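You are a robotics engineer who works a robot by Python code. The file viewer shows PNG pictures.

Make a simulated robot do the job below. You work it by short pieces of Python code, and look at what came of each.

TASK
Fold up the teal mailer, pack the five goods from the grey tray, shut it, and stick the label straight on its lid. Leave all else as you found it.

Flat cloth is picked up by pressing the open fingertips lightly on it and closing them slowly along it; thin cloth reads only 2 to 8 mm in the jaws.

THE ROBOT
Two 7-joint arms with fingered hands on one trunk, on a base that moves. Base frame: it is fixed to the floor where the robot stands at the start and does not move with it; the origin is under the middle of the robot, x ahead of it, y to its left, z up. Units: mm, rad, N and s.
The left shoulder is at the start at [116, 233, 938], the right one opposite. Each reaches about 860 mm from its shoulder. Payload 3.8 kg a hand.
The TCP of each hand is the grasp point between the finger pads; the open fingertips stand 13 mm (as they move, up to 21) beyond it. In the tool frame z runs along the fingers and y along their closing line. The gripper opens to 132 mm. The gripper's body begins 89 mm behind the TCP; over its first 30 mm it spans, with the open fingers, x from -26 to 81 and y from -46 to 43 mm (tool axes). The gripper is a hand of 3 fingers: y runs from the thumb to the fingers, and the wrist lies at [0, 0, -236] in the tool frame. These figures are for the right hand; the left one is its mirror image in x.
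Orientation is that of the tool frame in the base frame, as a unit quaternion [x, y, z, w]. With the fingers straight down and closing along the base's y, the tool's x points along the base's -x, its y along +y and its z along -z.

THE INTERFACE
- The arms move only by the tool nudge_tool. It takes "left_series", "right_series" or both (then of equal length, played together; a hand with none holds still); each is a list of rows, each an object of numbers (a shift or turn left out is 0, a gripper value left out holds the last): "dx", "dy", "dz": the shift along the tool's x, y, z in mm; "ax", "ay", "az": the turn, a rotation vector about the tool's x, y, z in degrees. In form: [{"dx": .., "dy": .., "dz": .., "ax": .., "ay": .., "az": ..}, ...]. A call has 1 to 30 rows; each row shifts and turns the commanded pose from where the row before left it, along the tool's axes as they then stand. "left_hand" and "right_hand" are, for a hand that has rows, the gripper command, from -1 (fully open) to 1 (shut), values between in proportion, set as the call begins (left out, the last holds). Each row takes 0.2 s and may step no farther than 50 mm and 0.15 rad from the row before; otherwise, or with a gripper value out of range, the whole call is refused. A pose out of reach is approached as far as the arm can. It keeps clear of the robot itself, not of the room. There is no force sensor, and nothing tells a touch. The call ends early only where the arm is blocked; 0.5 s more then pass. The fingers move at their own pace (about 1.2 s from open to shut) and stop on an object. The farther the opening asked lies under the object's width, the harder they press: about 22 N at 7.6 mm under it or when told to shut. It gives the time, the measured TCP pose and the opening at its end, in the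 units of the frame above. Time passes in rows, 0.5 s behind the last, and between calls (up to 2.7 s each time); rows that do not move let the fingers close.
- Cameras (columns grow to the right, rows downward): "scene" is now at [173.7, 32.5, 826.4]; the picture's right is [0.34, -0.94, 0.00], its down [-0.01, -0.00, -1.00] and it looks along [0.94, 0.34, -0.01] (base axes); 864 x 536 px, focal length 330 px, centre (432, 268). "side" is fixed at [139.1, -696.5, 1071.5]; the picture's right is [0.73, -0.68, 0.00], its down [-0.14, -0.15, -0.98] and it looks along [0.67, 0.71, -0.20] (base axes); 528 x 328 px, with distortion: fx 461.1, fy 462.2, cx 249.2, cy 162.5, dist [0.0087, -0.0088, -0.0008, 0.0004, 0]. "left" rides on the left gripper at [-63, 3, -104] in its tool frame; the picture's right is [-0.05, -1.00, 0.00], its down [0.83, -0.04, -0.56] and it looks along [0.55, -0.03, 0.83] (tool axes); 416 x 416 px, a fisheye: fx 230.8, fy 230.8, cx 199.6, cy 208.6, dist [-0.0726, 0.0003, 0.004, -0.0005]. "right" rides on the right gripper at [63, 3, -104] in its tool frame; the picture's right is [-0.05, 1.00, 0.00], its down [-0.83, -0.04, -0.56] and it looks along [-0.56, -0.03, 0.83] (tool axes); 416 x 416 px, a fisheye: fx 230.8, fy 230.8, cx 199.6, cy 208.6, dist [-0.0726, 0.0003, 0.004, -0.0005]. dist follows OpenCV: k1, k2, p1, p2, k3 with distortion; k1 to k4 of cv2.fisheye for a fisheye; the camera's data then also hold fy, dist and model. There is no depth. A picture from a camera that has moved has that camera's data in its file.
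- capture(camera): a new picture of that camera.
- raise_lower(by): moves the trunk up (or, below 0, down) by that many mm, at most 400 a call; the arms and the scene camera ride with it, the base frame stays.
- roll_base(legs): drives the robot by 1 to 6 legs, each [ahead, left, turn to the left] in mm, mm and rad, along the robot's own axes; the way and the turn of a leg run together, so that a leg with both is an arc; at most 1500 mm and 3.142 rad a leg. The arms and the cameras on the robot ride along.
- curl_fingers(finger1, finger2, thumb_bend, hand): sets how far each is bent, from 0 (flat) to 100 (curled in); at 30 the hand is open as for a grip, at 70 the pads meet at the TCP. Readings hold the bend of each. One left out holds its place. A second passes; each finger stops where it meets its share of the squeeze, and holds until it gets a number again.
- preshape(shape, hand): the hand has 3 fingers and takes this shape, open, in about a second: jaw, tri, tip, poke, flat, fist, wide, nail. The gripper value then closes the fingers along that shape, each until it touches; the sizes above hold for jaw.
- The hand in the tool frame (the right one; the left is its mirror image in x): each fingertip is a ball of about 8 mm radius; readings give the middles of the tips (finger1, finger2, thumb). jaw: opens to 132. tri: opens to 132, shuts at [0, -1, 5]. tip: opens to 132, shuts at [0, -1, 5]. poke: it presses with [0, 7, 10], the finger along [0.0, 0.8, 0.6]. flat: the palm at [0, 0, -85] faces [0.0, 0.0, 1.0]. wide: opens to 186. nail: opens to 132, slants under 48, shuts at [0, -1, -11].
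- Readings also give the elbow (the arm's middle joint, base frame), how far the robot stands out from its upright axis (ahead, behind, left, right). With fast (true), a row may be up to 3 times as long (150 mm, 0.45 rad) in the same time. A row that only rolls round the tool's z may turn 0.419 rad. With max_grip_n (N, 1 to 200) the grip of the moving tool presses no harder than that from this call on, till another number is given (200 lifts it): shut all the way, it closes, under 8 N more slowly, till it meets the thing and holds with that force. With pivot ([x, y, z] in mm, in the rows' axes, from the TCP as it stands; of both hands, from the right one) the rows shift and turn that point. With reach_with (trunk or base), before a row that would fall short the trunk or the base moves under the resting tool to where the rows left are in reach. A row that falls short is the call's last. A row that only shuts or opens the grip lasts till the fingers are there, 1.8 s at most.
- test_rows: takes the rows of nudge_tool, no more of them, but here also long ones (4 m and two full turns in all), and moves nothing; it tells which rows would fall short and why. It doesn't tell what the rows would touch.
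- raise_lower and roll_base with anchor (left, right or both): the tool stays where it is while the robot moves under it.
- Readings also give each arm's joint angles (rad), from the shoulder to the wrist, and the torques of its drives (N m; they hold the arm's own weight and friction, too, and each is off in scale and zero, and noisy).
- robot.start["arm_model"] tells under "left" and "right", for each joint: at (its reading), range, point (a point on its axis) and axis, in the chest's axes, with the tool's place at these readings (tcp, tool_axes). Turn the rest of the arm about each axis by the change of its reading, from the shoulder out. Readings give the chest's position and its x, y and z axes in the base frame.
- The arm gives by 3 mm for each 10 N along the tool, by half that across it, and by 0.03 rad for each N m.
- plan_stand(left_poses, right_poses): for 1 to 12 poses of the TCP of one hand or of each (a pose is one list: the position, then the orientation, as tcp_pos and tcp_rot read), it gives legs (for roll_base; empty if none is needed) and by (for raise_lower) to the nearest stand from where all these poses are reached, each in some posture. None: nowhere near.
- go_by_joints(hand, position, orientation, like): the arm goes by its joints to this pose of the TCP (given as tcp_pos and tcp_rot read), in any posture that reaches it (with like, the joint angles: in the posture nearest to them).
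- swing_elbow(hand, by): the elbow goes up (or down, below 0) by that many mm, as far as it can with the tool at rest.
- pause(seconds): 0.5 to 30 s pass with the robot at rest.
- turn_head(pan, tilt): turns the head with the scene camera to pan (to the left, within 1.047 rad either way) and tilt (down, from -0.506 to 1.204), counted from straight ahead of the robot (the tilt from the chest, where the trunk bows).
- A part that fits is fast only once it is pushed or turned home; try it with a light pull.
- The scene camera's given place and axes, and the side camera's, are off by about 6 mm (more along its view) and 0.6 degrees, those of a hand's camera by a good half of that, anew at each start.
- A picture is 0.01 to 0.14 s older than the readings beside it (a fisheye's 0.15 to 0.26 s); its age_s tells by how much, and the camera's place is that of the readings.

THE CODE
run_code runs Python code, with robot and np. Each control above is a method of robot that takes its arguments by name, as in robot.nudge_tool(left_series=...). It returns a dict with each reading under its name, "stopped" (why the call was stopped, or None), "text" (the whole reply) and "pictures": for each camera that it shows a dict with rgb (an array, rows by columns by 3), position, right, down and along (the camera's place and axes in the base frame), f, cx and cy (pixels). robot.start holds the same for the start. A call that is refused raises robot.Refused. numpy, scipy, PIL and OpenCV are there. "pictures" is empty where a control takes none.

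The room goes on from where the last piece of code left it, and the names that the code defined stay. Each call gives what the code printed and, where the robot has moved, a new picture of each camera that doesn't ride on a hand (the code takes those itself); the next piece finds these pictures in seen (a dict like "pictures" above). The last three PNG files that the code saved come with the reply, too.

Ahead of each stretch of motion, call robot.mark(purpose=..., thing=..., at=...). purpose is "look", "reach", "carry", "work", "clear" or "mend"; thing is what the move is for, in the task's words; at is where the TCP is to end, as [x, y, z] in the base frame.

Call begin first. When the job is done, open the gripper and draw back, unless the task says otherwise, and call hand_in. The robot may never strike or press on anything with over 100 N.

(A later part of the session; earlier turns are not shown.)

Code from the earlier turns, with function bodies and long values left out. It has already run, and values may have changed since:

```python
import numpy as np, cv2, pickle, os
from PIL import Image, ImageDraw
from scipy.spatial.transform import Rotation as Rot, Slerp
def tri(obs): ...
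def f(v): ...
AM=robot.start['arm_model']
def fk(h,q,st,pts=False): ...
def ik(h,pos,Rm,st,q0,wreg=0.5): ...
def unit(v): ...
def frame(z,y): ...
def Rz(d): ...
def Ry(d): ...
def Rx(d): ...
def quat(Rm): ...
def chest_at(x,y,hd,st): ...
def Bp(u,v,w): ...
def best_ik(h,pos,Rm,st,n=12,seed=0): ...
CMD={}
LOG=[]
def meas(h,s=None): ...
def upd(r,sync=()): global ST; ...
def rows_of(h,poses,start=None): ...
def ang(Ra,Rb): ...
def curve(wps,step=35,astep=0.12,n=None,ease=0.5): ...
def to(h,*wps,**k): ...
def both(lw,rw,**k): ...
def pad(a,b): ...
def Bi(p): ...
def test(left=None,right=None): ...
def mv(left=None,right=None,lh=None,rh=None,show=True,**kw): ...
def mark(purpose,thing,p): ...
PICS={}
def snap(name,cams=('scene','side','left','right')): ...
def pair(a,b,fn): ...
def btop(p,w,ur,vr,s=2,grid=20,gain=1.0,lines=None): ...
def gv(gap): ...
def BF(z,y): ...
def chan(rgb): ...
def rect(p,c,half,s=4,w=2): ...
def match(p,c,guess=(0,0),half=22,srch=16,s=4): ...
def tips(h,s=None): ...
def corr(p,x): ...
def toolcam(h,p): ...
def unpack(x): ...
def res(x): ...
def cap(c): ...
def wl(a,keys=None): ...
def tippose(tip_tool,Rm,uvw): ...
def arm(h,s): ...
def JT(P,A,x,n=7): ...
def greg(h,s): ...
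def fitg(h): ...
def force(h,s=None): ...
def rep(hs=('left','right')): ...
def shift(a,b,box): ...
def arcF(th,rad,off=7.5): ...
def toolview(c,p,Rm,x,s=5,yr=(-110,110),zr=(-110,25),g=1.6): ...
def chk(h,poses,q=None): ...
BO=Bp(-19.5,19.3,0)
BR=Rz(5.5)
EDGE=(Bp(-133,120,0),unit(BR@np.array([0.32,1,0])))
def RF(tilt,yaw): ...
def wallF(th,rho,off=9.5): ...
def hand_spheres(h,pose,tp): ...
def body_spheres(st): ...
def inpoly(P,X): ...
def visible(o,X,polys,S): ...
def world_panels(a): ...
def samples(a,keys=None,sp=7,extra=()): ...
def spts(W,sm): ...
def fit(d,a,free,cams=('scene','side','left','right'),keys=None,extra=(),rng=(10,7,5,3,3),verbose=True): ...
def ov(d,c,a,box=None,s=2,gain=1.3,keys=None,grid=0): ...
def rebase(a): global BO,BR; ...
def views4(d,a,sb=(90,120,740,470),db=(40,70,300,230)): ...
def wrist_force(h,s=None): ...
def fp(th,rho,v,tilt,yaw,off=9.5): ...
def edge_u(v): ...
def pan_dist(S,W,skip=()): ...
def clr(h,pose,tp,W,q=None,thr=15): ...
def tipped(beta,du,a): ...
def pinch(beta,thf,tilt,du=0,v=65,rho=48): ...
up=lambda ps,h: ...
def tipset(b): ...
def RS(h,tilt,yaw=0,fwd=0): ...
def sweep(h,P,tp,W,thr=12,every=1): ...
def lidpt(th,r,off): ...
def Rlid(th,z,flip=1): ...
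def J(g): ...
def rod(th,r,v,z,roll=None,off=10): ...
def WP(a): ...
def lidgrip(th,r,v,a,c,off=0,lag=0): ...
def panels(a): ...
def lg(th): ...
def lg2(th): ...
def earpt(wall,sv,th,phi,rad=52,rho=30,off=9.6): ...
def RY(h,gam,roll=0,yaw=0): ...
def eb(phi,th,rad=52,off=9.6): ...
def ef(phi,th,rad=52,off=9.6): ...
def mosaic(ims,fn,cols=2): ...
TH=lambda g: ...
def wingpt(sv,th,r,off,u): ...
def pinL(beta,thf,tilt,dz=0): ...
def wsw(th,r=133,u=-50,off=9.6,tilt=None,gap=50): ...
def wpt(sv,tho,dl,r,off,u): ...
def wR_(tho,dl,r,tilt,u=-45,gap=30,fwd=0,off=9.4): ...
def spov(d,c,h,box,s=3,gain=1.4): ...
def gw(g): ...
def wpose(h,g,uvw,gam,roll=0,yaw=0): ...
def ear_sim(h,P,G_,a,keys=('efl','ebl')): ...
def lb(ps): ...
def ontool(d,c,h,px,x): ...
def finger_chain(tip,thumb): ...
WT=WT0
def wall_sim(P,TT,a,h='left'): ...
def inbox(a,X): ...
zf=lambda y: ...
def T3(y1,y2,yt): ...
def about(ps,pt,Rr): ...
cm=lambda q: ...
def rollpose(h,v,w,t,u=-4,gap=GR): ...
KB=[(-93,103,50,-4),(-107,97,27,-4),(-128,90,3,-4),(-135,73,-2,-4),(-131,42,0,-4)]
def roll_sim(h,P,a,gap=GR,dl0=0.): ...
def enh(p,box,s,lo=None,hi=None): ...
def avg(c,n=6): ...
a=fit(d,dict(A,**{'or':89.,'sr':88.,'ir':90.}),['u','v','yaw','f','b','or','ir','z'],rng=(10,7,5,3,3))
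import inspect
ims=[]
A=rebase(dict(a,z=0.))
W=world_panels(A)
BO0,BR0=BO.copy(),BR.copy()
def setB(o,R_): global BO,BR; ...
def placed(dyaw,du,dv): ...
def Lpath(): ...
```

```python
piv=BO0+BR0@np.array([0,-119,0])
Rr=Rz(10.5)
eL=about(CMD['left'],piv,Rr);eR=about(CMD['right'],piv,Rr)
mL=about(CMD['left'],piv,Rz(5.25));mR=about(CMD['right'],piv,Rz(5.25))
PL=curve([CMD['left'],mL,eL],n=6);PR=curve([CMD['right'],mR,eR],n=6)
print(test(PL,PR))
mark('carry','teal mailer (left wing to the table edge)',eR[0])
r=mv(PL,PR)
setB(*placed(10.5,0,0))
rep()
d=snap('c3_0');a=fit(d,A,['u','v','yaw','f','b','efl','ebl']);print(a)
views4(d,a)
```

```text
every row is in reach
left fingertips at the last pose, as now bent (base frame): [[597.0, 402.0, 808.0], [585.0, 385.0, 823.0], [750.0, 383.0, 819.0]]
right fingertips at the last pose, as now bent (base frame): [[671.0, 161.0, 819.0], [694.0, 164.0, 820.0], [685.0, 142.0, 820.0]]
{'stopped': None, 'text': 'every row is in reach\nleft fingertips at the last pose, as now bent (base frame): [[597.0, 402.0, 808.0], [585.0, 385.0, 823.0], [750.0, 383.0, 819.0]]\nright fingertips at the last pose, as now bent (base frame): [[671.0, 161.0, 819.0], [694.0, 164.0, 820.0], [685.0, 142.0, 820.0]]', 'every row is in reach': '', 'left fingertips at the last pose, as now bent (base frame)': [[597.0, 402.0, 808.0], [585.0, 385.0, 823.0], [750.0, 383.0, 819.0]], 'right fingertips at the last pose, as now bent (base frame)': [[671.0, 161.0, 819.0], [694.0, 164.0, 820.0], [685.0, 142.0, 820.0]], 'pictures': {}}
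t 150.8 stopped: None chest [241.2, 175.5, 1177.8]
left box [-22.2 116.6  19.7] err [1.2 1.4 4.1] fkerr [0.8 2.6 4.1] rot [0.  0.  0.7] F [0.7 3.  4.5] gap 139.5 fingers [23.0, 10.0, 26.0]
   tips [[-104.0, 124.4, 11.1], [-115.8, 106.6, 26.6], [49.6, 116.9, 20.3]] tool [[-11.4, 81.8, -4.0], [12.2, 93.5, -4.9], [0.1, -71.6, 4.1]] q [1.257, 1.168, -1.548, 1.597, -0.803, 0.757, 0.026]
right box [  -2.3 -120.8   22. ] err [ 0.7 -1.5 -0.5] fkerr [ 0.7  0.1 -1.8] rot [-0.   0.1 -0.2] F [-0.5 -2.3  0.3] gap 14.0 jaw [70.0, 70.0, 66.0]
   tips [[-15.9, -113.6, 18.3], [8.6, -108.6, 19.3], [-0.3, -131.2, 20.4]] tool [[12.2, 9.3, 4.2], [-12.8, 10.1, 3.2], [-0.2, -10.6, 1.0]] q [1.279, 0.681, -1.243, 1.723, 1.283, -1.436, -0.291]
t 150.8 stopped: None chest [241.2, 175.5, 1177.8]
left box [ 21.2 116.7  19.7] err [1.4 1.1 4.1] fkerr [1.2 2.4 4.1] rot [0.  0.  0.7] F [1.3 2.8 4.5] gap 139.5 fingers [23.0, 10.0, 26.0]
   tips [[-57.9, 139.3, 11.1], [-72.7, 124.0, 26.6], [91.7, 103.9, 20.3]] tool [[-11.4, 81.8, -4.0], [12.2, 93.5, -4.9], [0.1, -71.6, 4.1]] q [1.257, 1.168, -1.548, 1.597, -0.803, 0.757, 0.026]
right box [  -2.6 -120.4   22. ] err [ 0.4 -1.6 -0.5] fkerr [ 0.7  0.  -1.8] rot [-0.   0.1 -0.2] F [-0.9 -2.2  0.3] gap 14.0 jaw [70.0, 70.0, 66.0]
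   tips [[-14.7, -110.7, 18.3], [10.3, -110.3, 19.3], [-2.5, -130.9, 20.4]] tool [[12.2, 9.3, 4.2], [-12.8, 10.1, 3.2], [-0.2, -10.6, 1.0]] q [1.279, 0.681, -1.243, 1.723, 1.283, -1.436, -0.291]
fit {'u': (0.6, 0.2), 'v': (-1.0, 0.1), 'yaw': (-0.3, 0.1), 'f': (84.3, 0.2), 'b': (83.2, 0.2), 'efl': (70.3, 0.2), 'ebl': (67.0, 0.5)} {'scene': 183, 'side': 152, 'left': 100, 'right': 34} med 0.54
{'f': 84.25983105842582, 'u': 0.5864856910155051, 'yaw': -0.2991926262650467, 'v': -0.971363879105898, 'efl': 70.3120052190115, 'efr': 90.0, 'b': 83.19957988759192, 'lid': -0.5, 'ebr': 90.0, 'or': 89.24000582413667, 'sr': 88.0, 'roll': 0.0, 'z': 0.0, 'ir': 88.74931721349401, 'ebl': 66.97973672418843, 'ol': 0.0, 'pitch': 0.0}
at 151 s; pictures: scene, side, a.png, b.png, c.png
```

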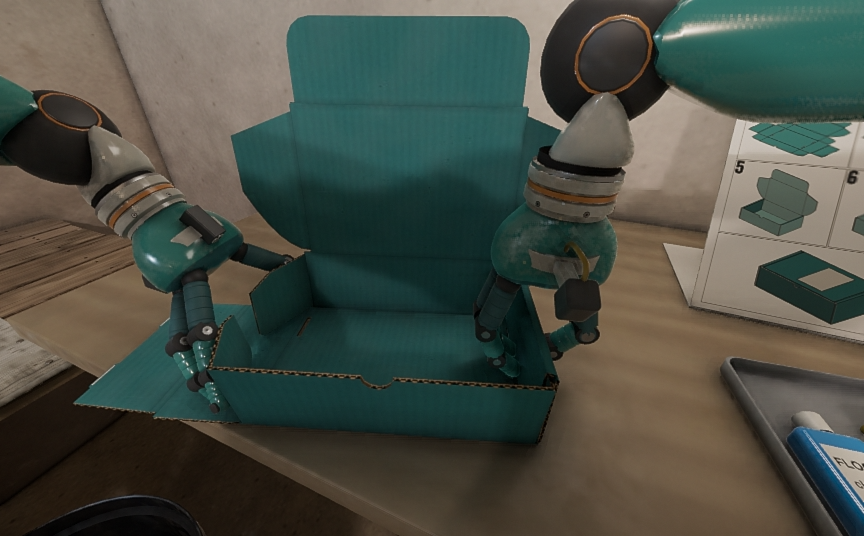

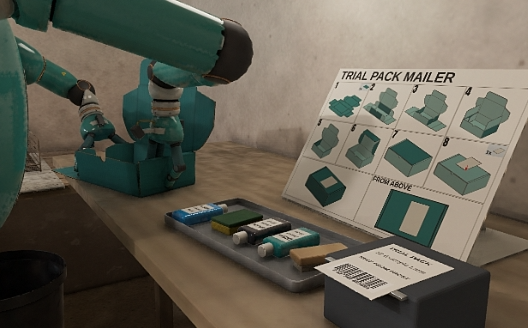

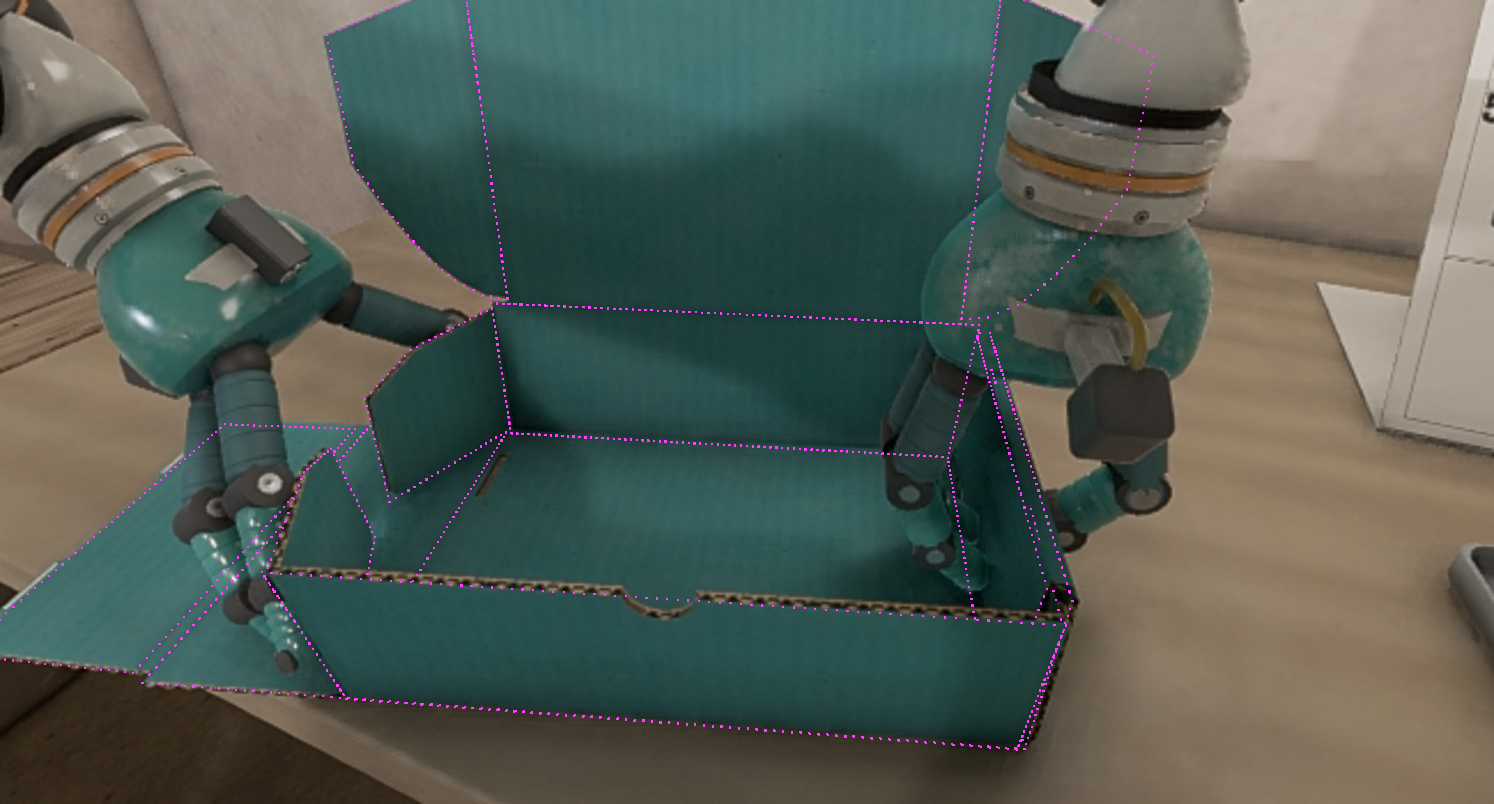

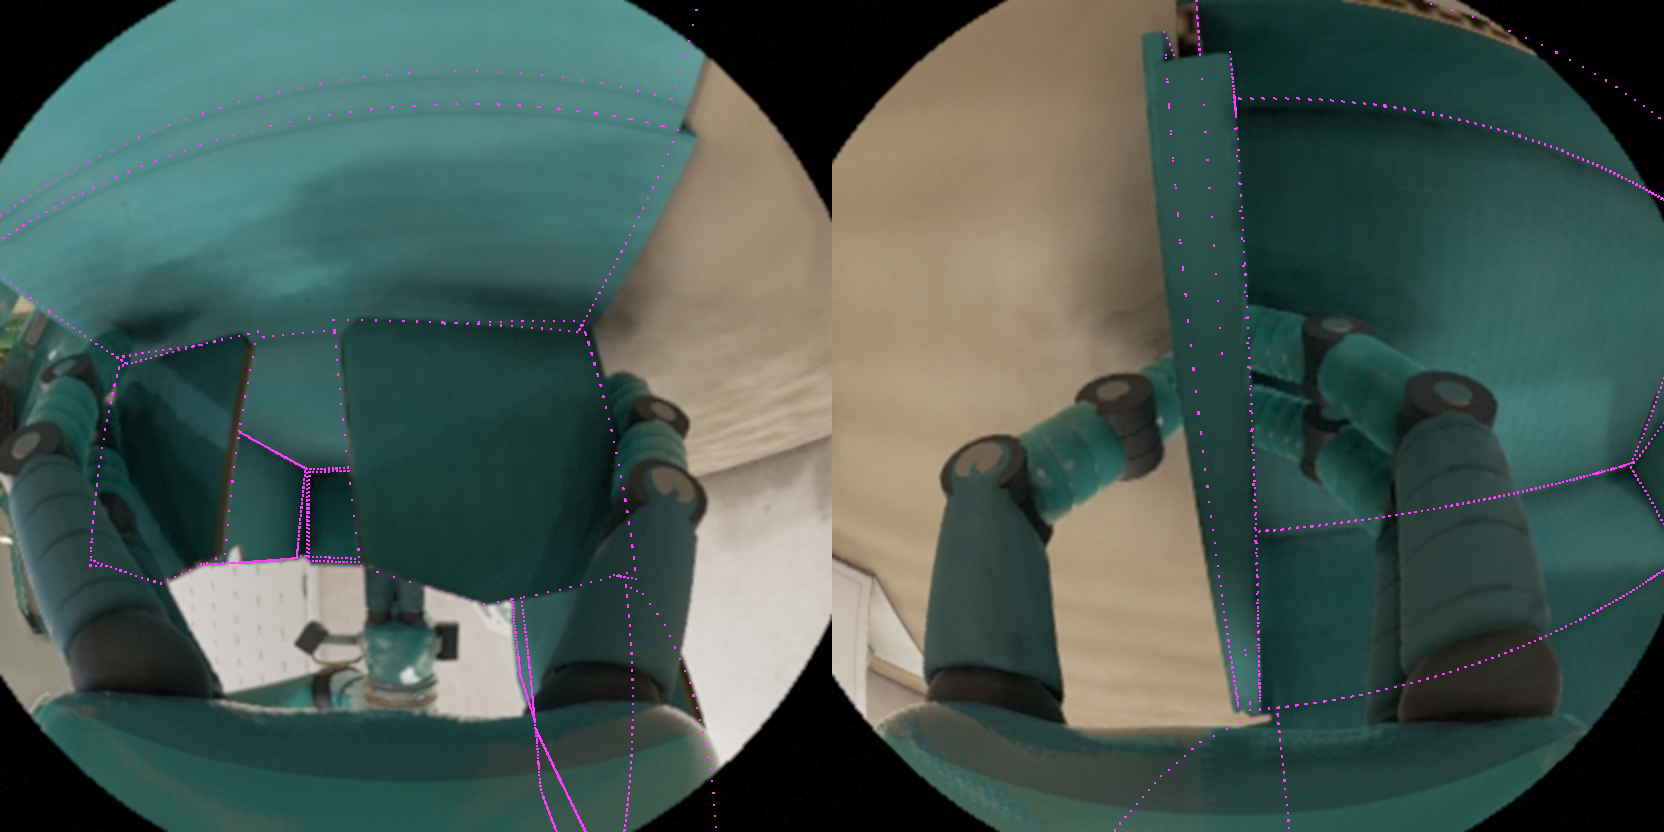

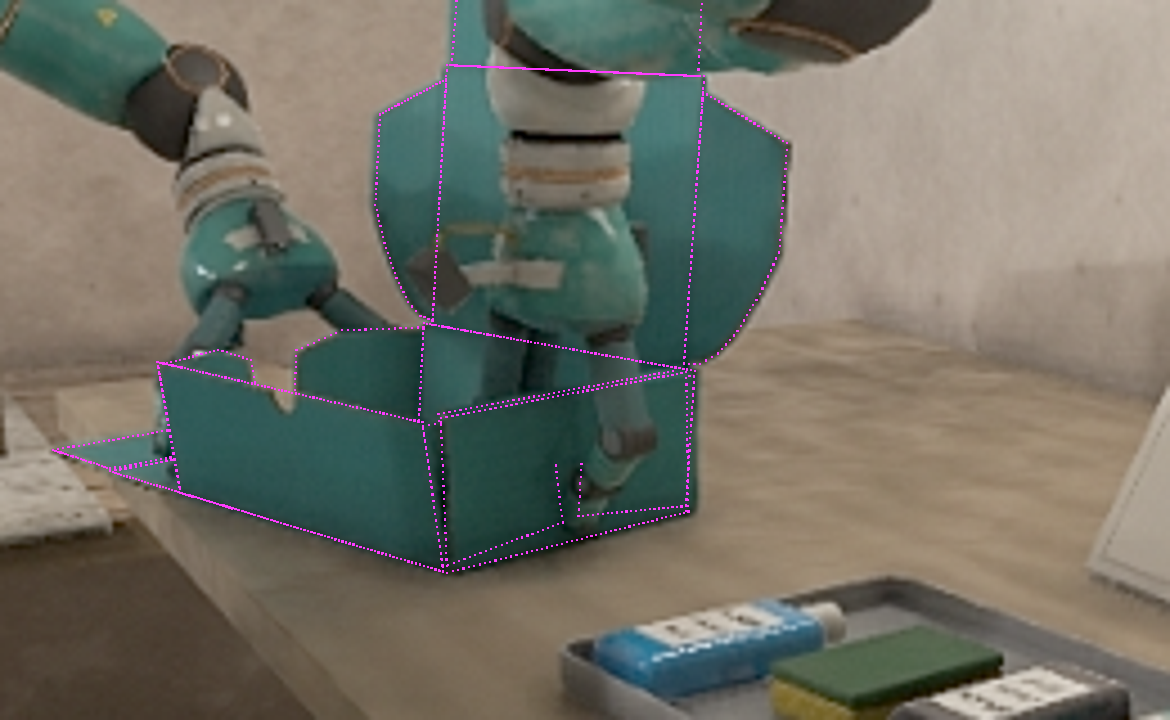

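```python
A=rebase(dict(a,z=0.))
mark('clear','right side wall of the mailer',CMD['right'][0])
r=mv(None,[CMD['right']],rh=gv(40))
d=snap('c3_1')
pair(Image.fromarray(PICS['c3_0']['right']['rgb']).resize((832,832),Image.BICUBIC),Image.fromarray(d['right']['rgb']).resize((832,832),Image.BICUBIC),'a.png')
pair(enh(avg('left'),(130,215,200,290),10,10,110),enh(avg('scene'),(440,290,600,450),5,5,110),'b.png')
```

```text
BO [674.57 270.25 800.2 ] yaw 6.0
t 152.3 stopped: None chest [240.9, 174.2, 1178.2]
left box [ 18.8 118.3  19.6] err [0.3 1.7 4. ] fkerr [-0.  -0.5  4.5] rot [-0.   0.1  0.6] F [0.  1.7 6.1] gap 139.5 fingers [23.0, 11.0, 26.0]
   tips [[-60.4, 140.6, 11.1], [-75.1, 125.3, 26.6], [89.4, 105.8, 20.1]] tool [[-11.4, 81.8, -4.0], [12.2, 93.5, -4.9], [0.1, -71.6, 4.1]] q [1.257, 1.166, -1.548, 1.599, -0.803, 0.756, 0.028]
right box [  -3.7 -117.6   20.7] err [-0.7  0.2 -1.8] fkerr [ 0.3 -1.3 -1.4] rot [ 0.1 -0.  -0.3] F [-0.1  0.9  0.8] gap 46.1 jaw [56.0, 54.0, 57.0]
   tips [[-15.8, -87.1, 17.0], [8.7, -82.0, 17.5], [-3.9, -147.2, 15.1]] tool [[12.4, 30.2, 5.3], [-12.1, 35.5, 5.1], [0.0, -29.9, 4.0]] q [1.279, 0.681, -1.243, 1.723, 1.283, -1.436, -0.291]
at 152 s; pictures: scene, side, a.png, b.png
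```

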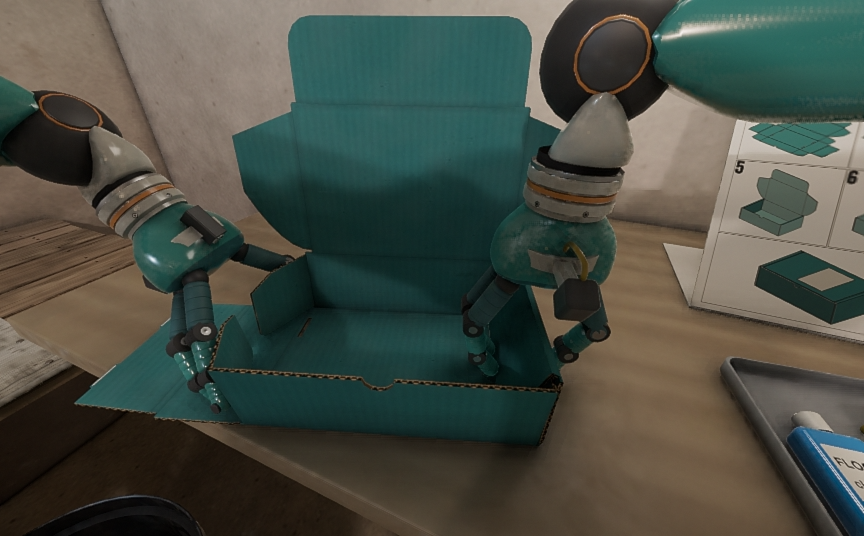

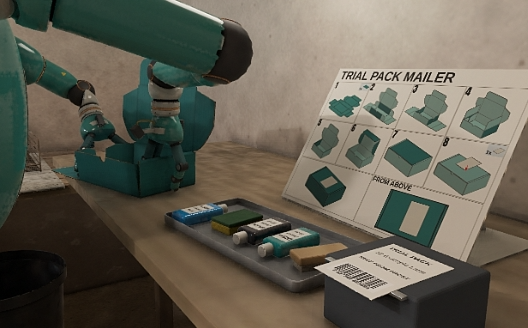

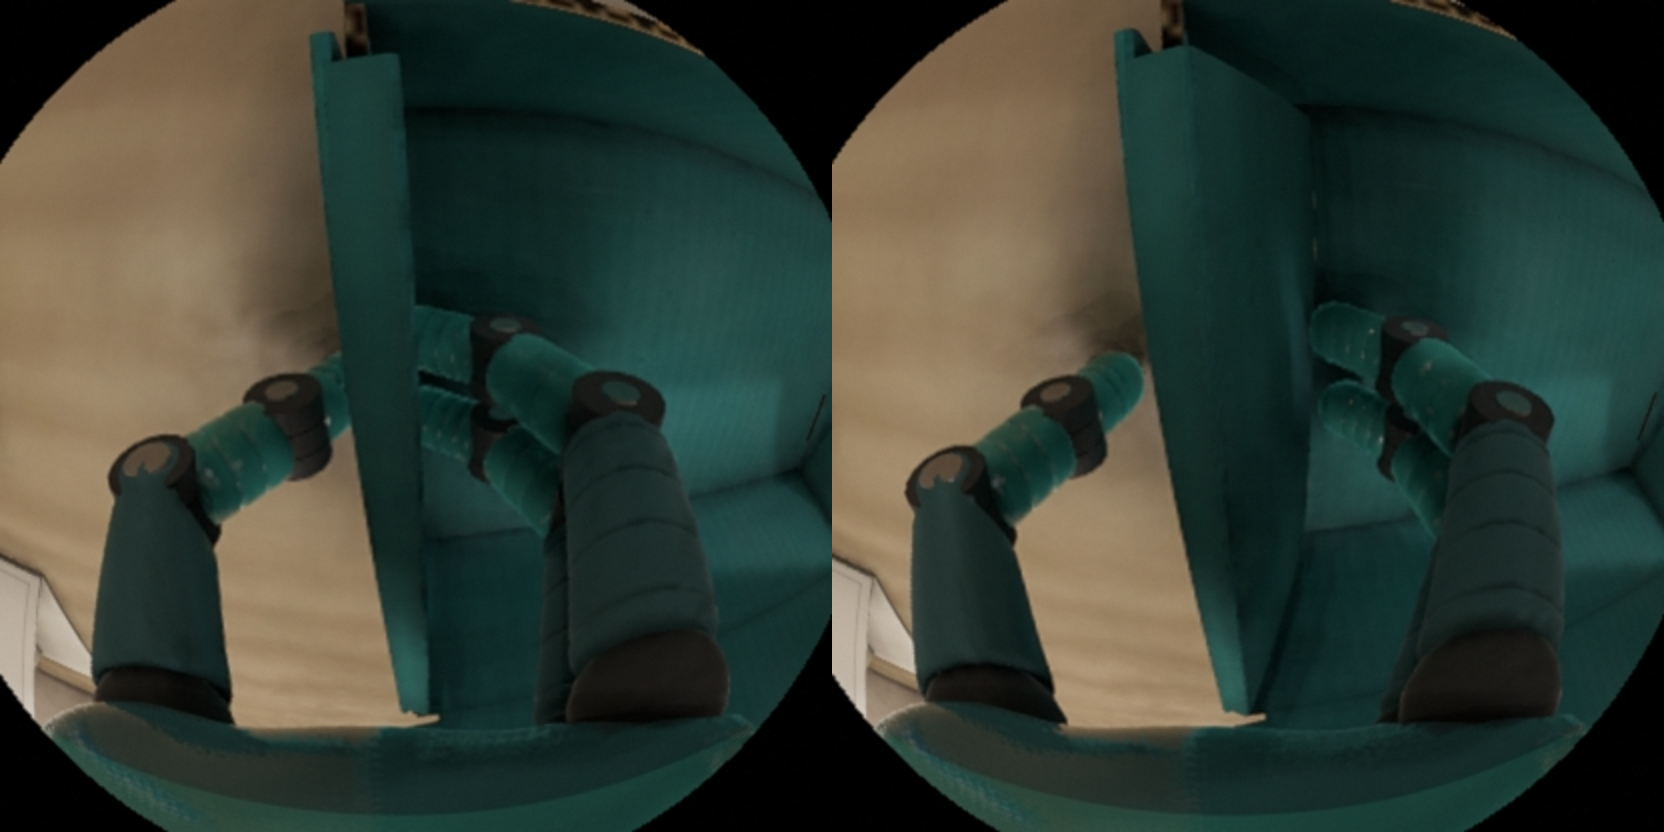

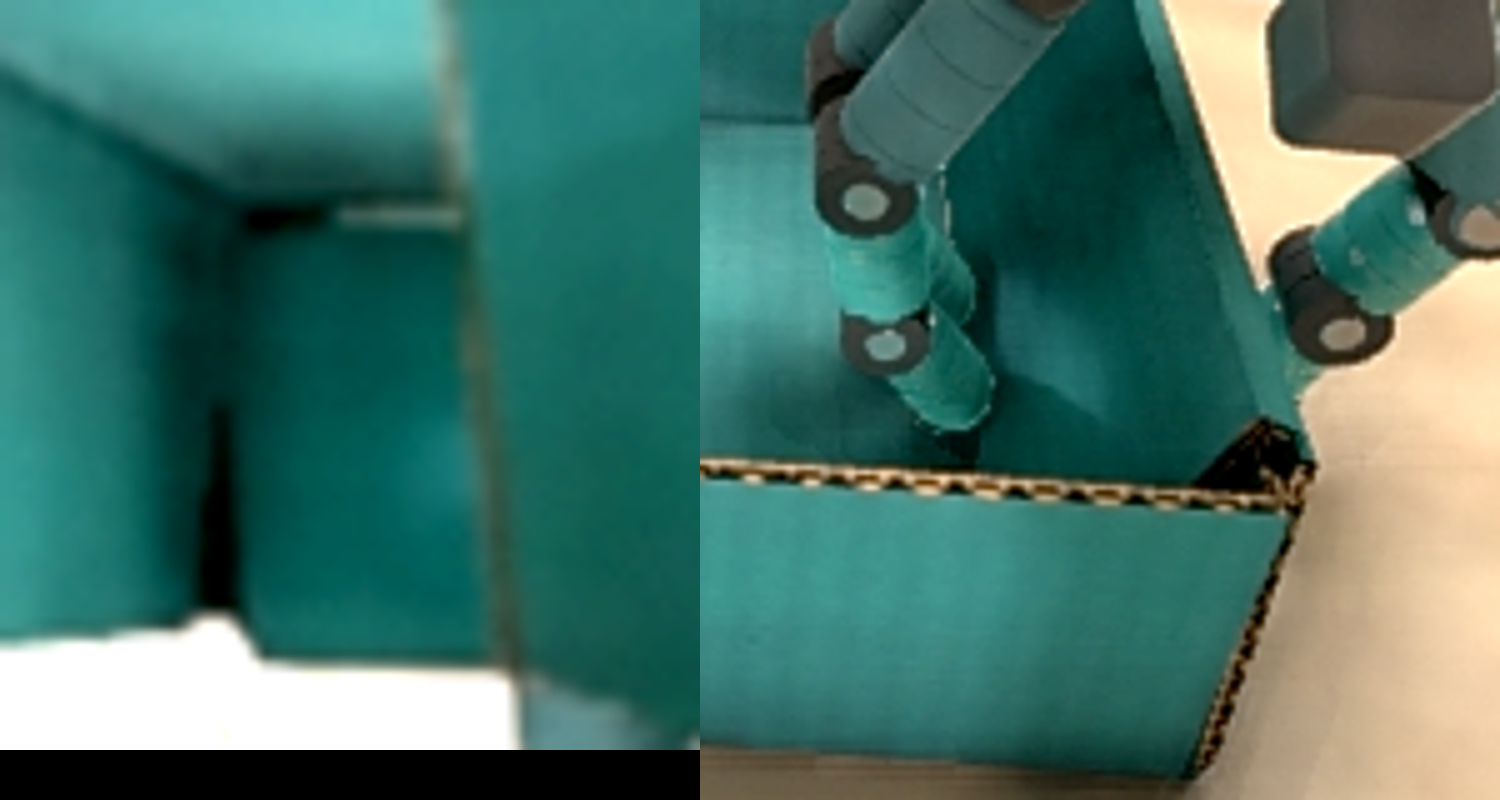

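```python
I0=(np.zeros(3),np.eye(3))
S=hand_spheres('left',I0,J(0));print(len(S));print(S[:15:2].round());print(S[30:45:2].round());print(S[45:].round())
a=fit(d,A,['u','v','yaw','f','b','efl','ebl','or','sr','ir']);print(a)
def hh(pl,tl,pr,tr,ql=None,qr=None):
    S1=hand_spheres('left',pl,tl);S2=hand_spheres('right',pr,tr)
    for h_,q_ in (('left',ql),('right',qr)):
        if q_ is not None:
            P_=fk(h_,q_,ST,True)[2];X=np.c_[np.linspace(P_[3],P_[5],8),np.linspace(62,48,8)]
            if h_=='left': S1=np.vstack([S1,X])
            else: S2=np.vstack([S2,X])
    D=np.linalg.norm(S1[:,None,:3]-S2[None,:,:3],axis=2)-S1[:,None,3]-S2[None,:,3];i,j=np.unravel_index(D.argmin(),D.shape);return round(float(D.min()),1),int(i),int(j)
for uR,tR,fR,uL,tL in [(-28,6,12,38,28),(-28,6,12,42,22),(-20,10,12,42,25),(-4,3,0,50,40),(-28,3,0,42,28)]:
    pR=(Bp(uR,-117,24),RS('right',tR,0,fR));pL=tippose((0,8.5,5),RS('left',tL),(uL,-113.5,82))
    ql=chk('left',curve([CMD['left'],(Bp(0,150,130),RS('left',40,-45)),pL]));qr=chk('right',[pR])
    print(hh(pL,J(0),pR,J(4),ql,qr),clr('left',pL,J(0),WP(A),ql,14),clr('right',pR,J(4),WP(A),qr,8))
```

```text
58
[[ 12.  27. -90.  11.]
 [ 12.  36. -66.  11.]
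 [ 12.  44. -41.  11.]
 [ 12.  38. -34.  10.]
 [ 12.  26. -20.  10.]
 [ 12.  20. -13.   8.]
 [ 12.  14.  -4.   8.]
 [ 12.   8.   5.   8.]]
[[  0. -27. -90.  11.]
 [  0. -36. -66.  11.]
 [  0. -44. -41.  11.]
 [  0. -38. -34.  10.]
 [  0. -27. -21.  10.]
 [  0. -21. -14.   8.]
 [  0. -15.  -5.   8.]
 [  0.  -9.   4.   8.]]
[[   0.  -20. -108.   27.]
 [   0.    0. -108.   27.]
 [   0.   20. -108.   27.]
 [   0.  -20. -125.   27.]
 [   0.    0. -125.   27.]
 [   0.   20. -125.   27.]
 [   0.    0. -150.   36.]
 [   0.    0. -175.   36.]
 [   0.    0. -200.   30.]
 [   0.    0. -236.   50.]
 [ -63.    3. -108.   19.]
 [ -45.    3. -112.   10.]
 [  33.    0. -120.   14.]]
fit {'u': (-0.8, 0.2), 'v': (-0.8, 0.3), 'yaw': (-0.2, 0.1), 'f': (83.9, 0.2), 'b': (83.3, 0.2), 'efl': (69.7, 0.3), 'ebl': (66.6, 0.5), 'or': (88.2, 0.3), 'sr': (75.5, 5.9), 'ir': (88.7, 5.8)} {'scene': 190, 'side': 149, 'left': 91, 'right': 22} med 0.65
{'f': 83.911201139129, 'u': -0.8032914056357112, 'yaw': -0.19557286941498758, 'v': -0.8434630406074444, 'efl': 69.69964925350112, 'efr': 90.0, 'b': 83.25564214004034, 'lid': -0.5, 'ebr': 90.0, 'or': 88.2282288519302, 'sr': 75.49217385010294, 'roll': 0.0, 'z': 0.0, 'ir': 88.6865961352343, 'ebl': 66.58756777899049, 'ol': 0.0, 'pitch': 0.0}
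left q [ 1.98  0.58 -2.1   1.57 -0.69  0.45  2.33] maxerr 0.0 margin 0.46 j 3 elbow [ 571.  468. 1278.] wrist [ 712.  281. 1091.]
right q [ 1.2   0.76 -1.26  2.01  1.   -1.4  -0.09] maxerr 0.0 margin 0.5 j 4 elbow [ 587. -176. 1079.] wrist [ 613.  121. 1054.]
(22.6, 19, 57) {'ebr': (np.float64(-0.0), 'f1.14'), 'lid': (np.float64(13.2), 'body12'), 'or': (np.float64(0.4), 'f1.14'), 'sr': (np.float64(-3.1), 'f1.14'), 'ir': (np.float64(-3.1), 'f1.14')} {'base': (np.float64(6.9), 'f1.14'), 'efr': (np.float64(-0.1), 'th.14'), 'or': (np.float64(-2.8), 'th.14'), 'ir': (np.float64(-5.4), 'f1.14')}
left q [ 2.02  0.52 -2.12  1.52 -0.74  0.54  2.43] maxerr 0.0 margin 0.45 j 3 elbow [ 572.  445. 1286.] wrist [ 718.  259. 1103.]
right q [ 1.2   0.76 -1.26  2.01  1.   -1.4  -0.09] maxerr 0.0 margin 0.5 j 4 elbow [ 587. -176. 1079.] wrist [ 613.  121. 1054.]
(20.5, 55, 50) {'ebr': (np.float64(0.1), 'f1.14'), 'lid': (np.float64(10.0), 'body12'), 'or': (np.float64(0.4), 'f1.14'), 'sr': (np.float64(-3.1), 'f1.14'), 'ir': (np.float64(-3.1), 'f1.14')} {'base': (np.float64(6.9), 'f1.14'), 'efr': (np.float64(-0.1), 'th.14'), 'or': (np.float64(-2.8), 'th.14'), 'ir': (np.float64(-5.4), 'f1.14')}
left q [ 2.    0.55 -2.11  1.54 -0.71  0.5   2.38] maxerr 0.0 margin 0.46 j 3 elbow [ 571.  456. 1281.] wrist [ 717.  271. 1097.]
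right q [ 1.17  0.79 -1.23  2.    1.01 -1.32 -0.15] maxerr 0.0 margin 0.51 j 4 elbow [ 580. -189. 1077.] wrist [ 623.  106. 1052.]
(19.5, 19, 57) {'ebr': (np.float64(0.1), 'f1.14'), 'lid': (np.float64(9.6), 'body12'), 'or': (np.float64(0.4), 'f2.14'), 'sr': (np.float64(-3.1), 'f2.14'), 'ir': (np.float64(-3.1), 'f2.14')} {'base': (np.float64(7.6), 'f1.14'), 'efr': (np.float64(-0.5), 'th.14'), 'or': (np.float64(-3.2), 'th.14'), 'ir': (np.float64(-5.1), 'f1.14')}
left q [ 1.81  0.68 -1.98  1.55 -0.53  0.4   2.02] maxerr 0.0 margin 0.59 j 3 elbow [ 567.  515. 1234.] wrist [ 719.  323. 1062.]
right q [ 1.28  0.68 -1.24  1.73  1.29 -1.44 -0.29] maxerr 0.0 margin 0.57 j 6 elbow [ 602. -145. 1092.] wrist [ 684.  141. 1060.]
(-9.5, 19, 57) {'ebr': (np.float64(-0.5), 'f2.14'), 'lid': (np.float64(-0.8), 'body12'), 'tuck': (np.float64(7.2), 'body9'), 'or': (np.float64(0.4), 'f1.14'), 'sr': (np.float64(-3.1), 'f1.14'), 'ir': (np.float64(-3.1), 'f1.14')} {'efr': (np.float64(0.4), 'th.14'), 'ebr': (np.float64(1.5), 'f2.14'), 'or': (np.float64(-2.5), 'th.14'), 'ir': (np.float64(-5.4), 'f2.14')}
left q [ 1.97  0.58 -2.1   1.55 -0.68  0.46  2.32] maxerr 0.0 margin 0.47 j 3 elbow [ 571.  468. 1275.] wrist [ 716.  282. 1091.]
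right q [ 1.27  0.7  -1.25  1.82  1.27 -1.45 -0.22] maxerr 0.0 margin 0.56 j 6 elbow [ 599. -153. 1090.] wrist [ 660.  139. 1060.]
(0.4, 19, 57) {'ebr': (np.float64(0.1), 'f1.14'), 'lid': (np.float64(9.2), 'body12'), 'or': (np.float64(0.4), 'f1.14'), 'sr': (np.float64(-3.1), 'f1.14'), 'ir': (np.float64(-3.1), 'f1.14')} {'efr': (np.float64(0.2), 'th.14'), 'or': (np.float64(-2.5), 'th.14'), 'ir': (np.float64(-5.4), 'f2.14')}
at 152 s; pictures: none, as the robot has not moved
```

```python
A=rebase(dict(a,z=0.,sr=88.,ir=89.))
pR=(Bp(-27,-116.5,29),RS('right',5,0,12))
p0,R0=CMD['left']
L1=(p0+BR@np.array([2,30,26]),R0);L2=(p0+BR@np.array([-6,56,56]),R0);L3=(p0+BR@np.array([-30,62,92]),RY('left',52,-5,0)@Rz(8))
hov=lb(tippose((0,8.5,5),RS('left',28),(38,-113,98)))
PL1=[CMD['left']]+curve([CMD['left'],L1,L2,L3],n=5)
PR1=curve([CMD['right'],pR],n=3)+[pR]*3
PL2=curve([L3,(Bp(-12,110,140),RS('left',40,-55)),(Bp(20,-20,135),RS('left',32,-18)),hov])
print(len(PL2));print(BR.T@L3[1],BR.T@RS('left',40,-55))
tp=ST['left_fingertips']
sweep('left',PL1,tp,WP(A),14)
q=chk('left',PL1)
for i,ps in enumerate(PL2):
    q,e=ik('left',ps[0],ps[1],ST,q,0.5);g=max(0,140-i*22)
    tp=WT(g) if g>0 else J(0)
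    print(i,Bi(ps[0]).round(),{k:(float(v[0]),v[1]) for k,v in clr('left',ps,tp,WP(A),q,20).items()},hh(ps,tp,pR,J(4),q,qr))
print(test(PL1,PR1)['text'][:60])
```

```text
BO [673.85 269.33 800.2 ] yaw 5.8
23
[[-0.22 -0.97  0.  ]
 [-0.77  0.18 -0.62]
 [ 0.6  -0.14 -0.79]] [[ 0.57 -0.63 -0.53]
 [-0.82 -0.44 -0.37]
 [ 0.    0.64 -0.77]]
left {'base': (10.5, 'th.14', 0), 'f': (-1.3, 'f2.14', 0), 'efl': (-3.8, 'f2.14', 0), 'b': (-2.0, 'th.9', 0), 'ebl': (-2.0, 'th.9', 0), 'ol': (-3.9, 'f1.14', 0), 'table': (-1.3, 'f1.14', 0), 'dl': (12.8, 'th.14', 4)} q [ 1.34  1.48 -1.51  1.85 -0.84  0.83  0.03]
left q [ 1.34  1.48 -1.51  1.85 -0.84  0.83  0.03] maxerr 0.0 margin 0.66 j 4 elbow [ 386.  712. 1217.] wrist [ 630.  592. 1094.]
0 [-11. 179. 110.] {'dl': (15.0, 'th.14')} (241.6, 44, 19)
1 [-11. 179. 113.] {} (236.2, 29, 4)
2 [-11. 177. 117.] {} (231.5, 29, 4)
3 [-11. 175. 120.] {} (226.8, 29, 4)
4 [-11. 171. 124.] {} (221.7, 29, 19)
5 [-11. 166. 127.] {} (215.7, 29, 19)
6 [-12. 160. 131.] {} (209.6, 29, 19)
7 [-12. 153. 134.] {} (203.0, 14, 19)
8 [-12. 144. 136.] {} (195.2, 14, 19)
9 [-12. 135. 138.] {} (186.4, 14, 19)
10 [-12. 124. 139.] {} (176.7, 14, 19)
11 [-12. 114. 140.] {'dl': (17.2, 'body3')} (166.4, 14, 19)
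12 [-11. 101. 140.] {'dl': (18.3, 'body3')} (154.6, 14, 19)
13 [ -7.  83. 140.] {} (138.4, 14, 19)
14 [ -2.  61. 139.] {} (119.9, 14, 19)
15 [  5.  37. 138.] {'tuck': (18.0, 'body7')} (101.5, 14, 18)
16 [ 11.  13. 137.] {'tuck': (18.9, 'body7')} (84.8, 14, 18)
17 [ 18. -10. 136.] {'lid': (20.0, 'body12'), 'tuck': (18.9, 'body12')} (67.2, 29, 17)
18 [ 23. -31. 133.] {'lid': (19.5, 'body12'), 'tuck': (18.7, 'body12')} (51.5, 29, 17)
19 [ 28. -52. 125.] {'lid': (17.4, 'body12'), 'tuck': (17.4, 'body12')} (38.4, 29, 17)
20 [ 32. -71. 115.] {'lid': (15.7, 'body12'), 'tuck': (16.9, 'body12')} (32.4, 29, 17)
21 [ 37. -88. 105.] {'lid': (14.0, 'body12'), 'tuck': (19.0, 'body12')} (23.7, 19, 57)
22 [  40. -103.   96.] {'ebr': (13.4, 'f1.14'), 'lid': (12.6, 'body12'), 'or': (13.0, 'f1.14'), 'sr': (10.7, 'f1.14'), 'ir': (10.7, 'f1.14')} (22.9, 19, 57)
every row is in reach
left fingertips at the last pose, as now bent (base frame): [[562.0, 464.0, 893.0], [547.0, 446.0, 906.0], [713.0, 439.0, 917.0]]
right fingertips at the last pose, as now bent (base frame): [[644.0, 179.0, 823.0], [667.0, 182.0, 829.0], [663.0, 122.0, 822.0]]
every row is in reach
left fingertips at the last pose, as n
at 152 s; pictures: scene, side
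```

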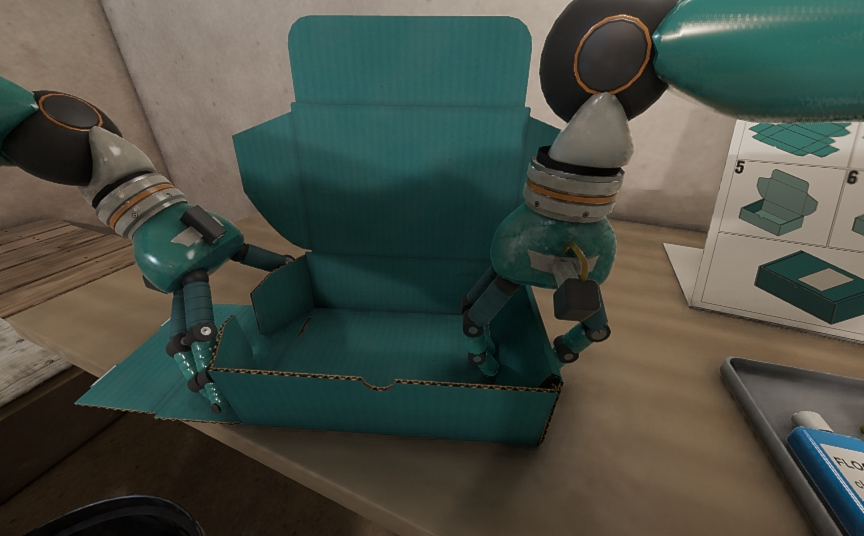

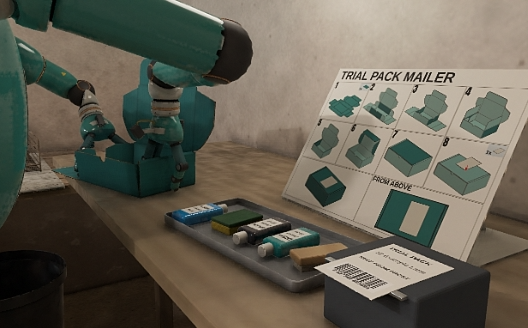

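```python
def sl(Ra,Rb,t): return Slerp([0,1],Rot.from_matrix([Ra,Rb]))(t).as_matrix()
L3=(p0+BR@np.array([-30,62,92]),sl(R0,hov[1],0.08))
PL1=[CMD['left']]+curve([CMD['left'],L1,L2,L3],n=5)
PL2=curve([L3,(Bp(-12,110,138),sl(R0,hov[1],0.4)),(Bp(18,-20,132),sl(R0,hov[1],0.8)),hov],astep=0.135)
print(len(PL2))
q=chk('left',PL1);worst={}
for i,ps in enumerate(PL2):
    q,e=ik('left',ps[0],ps[1],ST,q,0.5);g=max(0,140-i*22)
    tp=WT(g) if g>0 else J(0)
    c_={k:(float(v[0]),v[1]) for k,v in clr('left',ps,tp,WP(A),q,16).items()};h_=hh(ps,tp,pR,J(4),q,qr)
    print(i,Bi(ps[0]).round(),c_,h_)
    for k,v in c_.items(): worst[k]=min(worst.get(k,99),v[0])
if min(worst.values())>8:
    mark('reach','top of the right side wall (to press the tabs home)',hov[0])
    r=mv(PL1,PR1,show=False)
    r=mv(PL2,[pR]*len(PL2),lh=1,rh=1)
    d=snap('c3_2');a=fit(d,A,['u','v','yaw','f','b','efl','ebl']);views4(d,a)
```

```text
15
left q [ 1.34  1.46 -1.52  1.8  -0.75  0.87  0.17] maxerr 0.0 margin 0.71 j 4 elbow [ 391.  710. 1215.] wrist [ 638.  600. 1088.]
0 [-12. 173. 113.] {} (225.0, 29, 4)
1 [-12. 164. 119.] {} (210.9, 29, 4)
2 [-12. 152. 126.] {} (197.5, 29, 4)
3 [-12. 138. 133.] {} (184.0, 29, 19)
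4 [-12. 121. 137.] {} (168.5, 29, 19)
5 [-12. 102. 138.] {} (152.2, 29, 19)
6 [ -8.  81. 138.] {} (135.6, 29, 19)
7 [ -3.  56. 137.] {} (116.6, 14, 19)
8 [  4.  30. 136.] {} (96.5, 14, 18)
9 [ 12.   4. 134.] {} (75.1, 29, 18)
10 [ 18. -21. 132.] {} (55.4, 19, 50)
11 [ 24. -45. 126.] {} (39.1, 29, 17)
12 [ 30. -68. 115.] {} (31.0, 29, 17)
13 [ 36. -87. 105.] {} (21.5, 19, 57)
14 [  40. -103.   96.] {'ebr': (13.4, 'f1.14'), 'lid': (12.6, 'body12'), 'or': (13.0, 'f1.14'), 'sr': (10.7, 'f1.14'), 'ir': (10.7, 'f1.14')} (22.9, 19, 57)
t 157.7 stopped: None chest [242.3, 174.8, 1176.5]
left box [  40.5 -102.3   98.4] err [0.4 0.4 2.3] fkerr [-0.6  0.6  1.8] rot [-0.1 -0.6  0.6] F [ 0.3 -0.1 -1. ] gap 88.4 wide [65.0, 42.0, 32.0]
   tips [[28.5, -118.9, 101.6], [52.8, -151.5, 118.9], [40.8, -31.7, 59.9]] tool [[-12.1, 16.0, 4.8], [12.0, 53.1, 5.2], [0.6, -80.4, 0.7]] q [1.95, 0.642, -1.983, 1.607, -0.911, 0.518, 2.513]
right box [ -26.5 -117.    27.4] err [ 0.5 -0.5 -1.6] fkerr [-0.5  0.3 -1.2] rot [-0.1  0.1 -0.1] F [-1.  -0.8  0.3] gap 18.9 jaw [67.0, 68.0, 64.0]
   tips [[-38.4, -103.4, 22.2], [-13.9, -104.6, 27.8], [-25.8, -131.3, 24.3]] tool [[12.7, 13.4, 3.8], [-12.4, 12.2, 3.3], [-0.1, -14.5, 1.9]] q [1.241, 0.759, -1.276, 2.025, 1.016, -1.412, -0.061]
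fit {'u': (-4.9, 0.3), 'v': (-2.1, 0.1), 'yaw': (-3.3, 0.1), 'f': (90.9, 0.2), 'b': (82.0, 0.2), 'efl': (63.1, 0.5), 'ebl': (67.4, 0.5)} {'scene': 161, 'side': 123, 'left': 22, 'right': 30} med 0.59
at 158 s; pictures: scene, side, a.png, b.png, c.png
```

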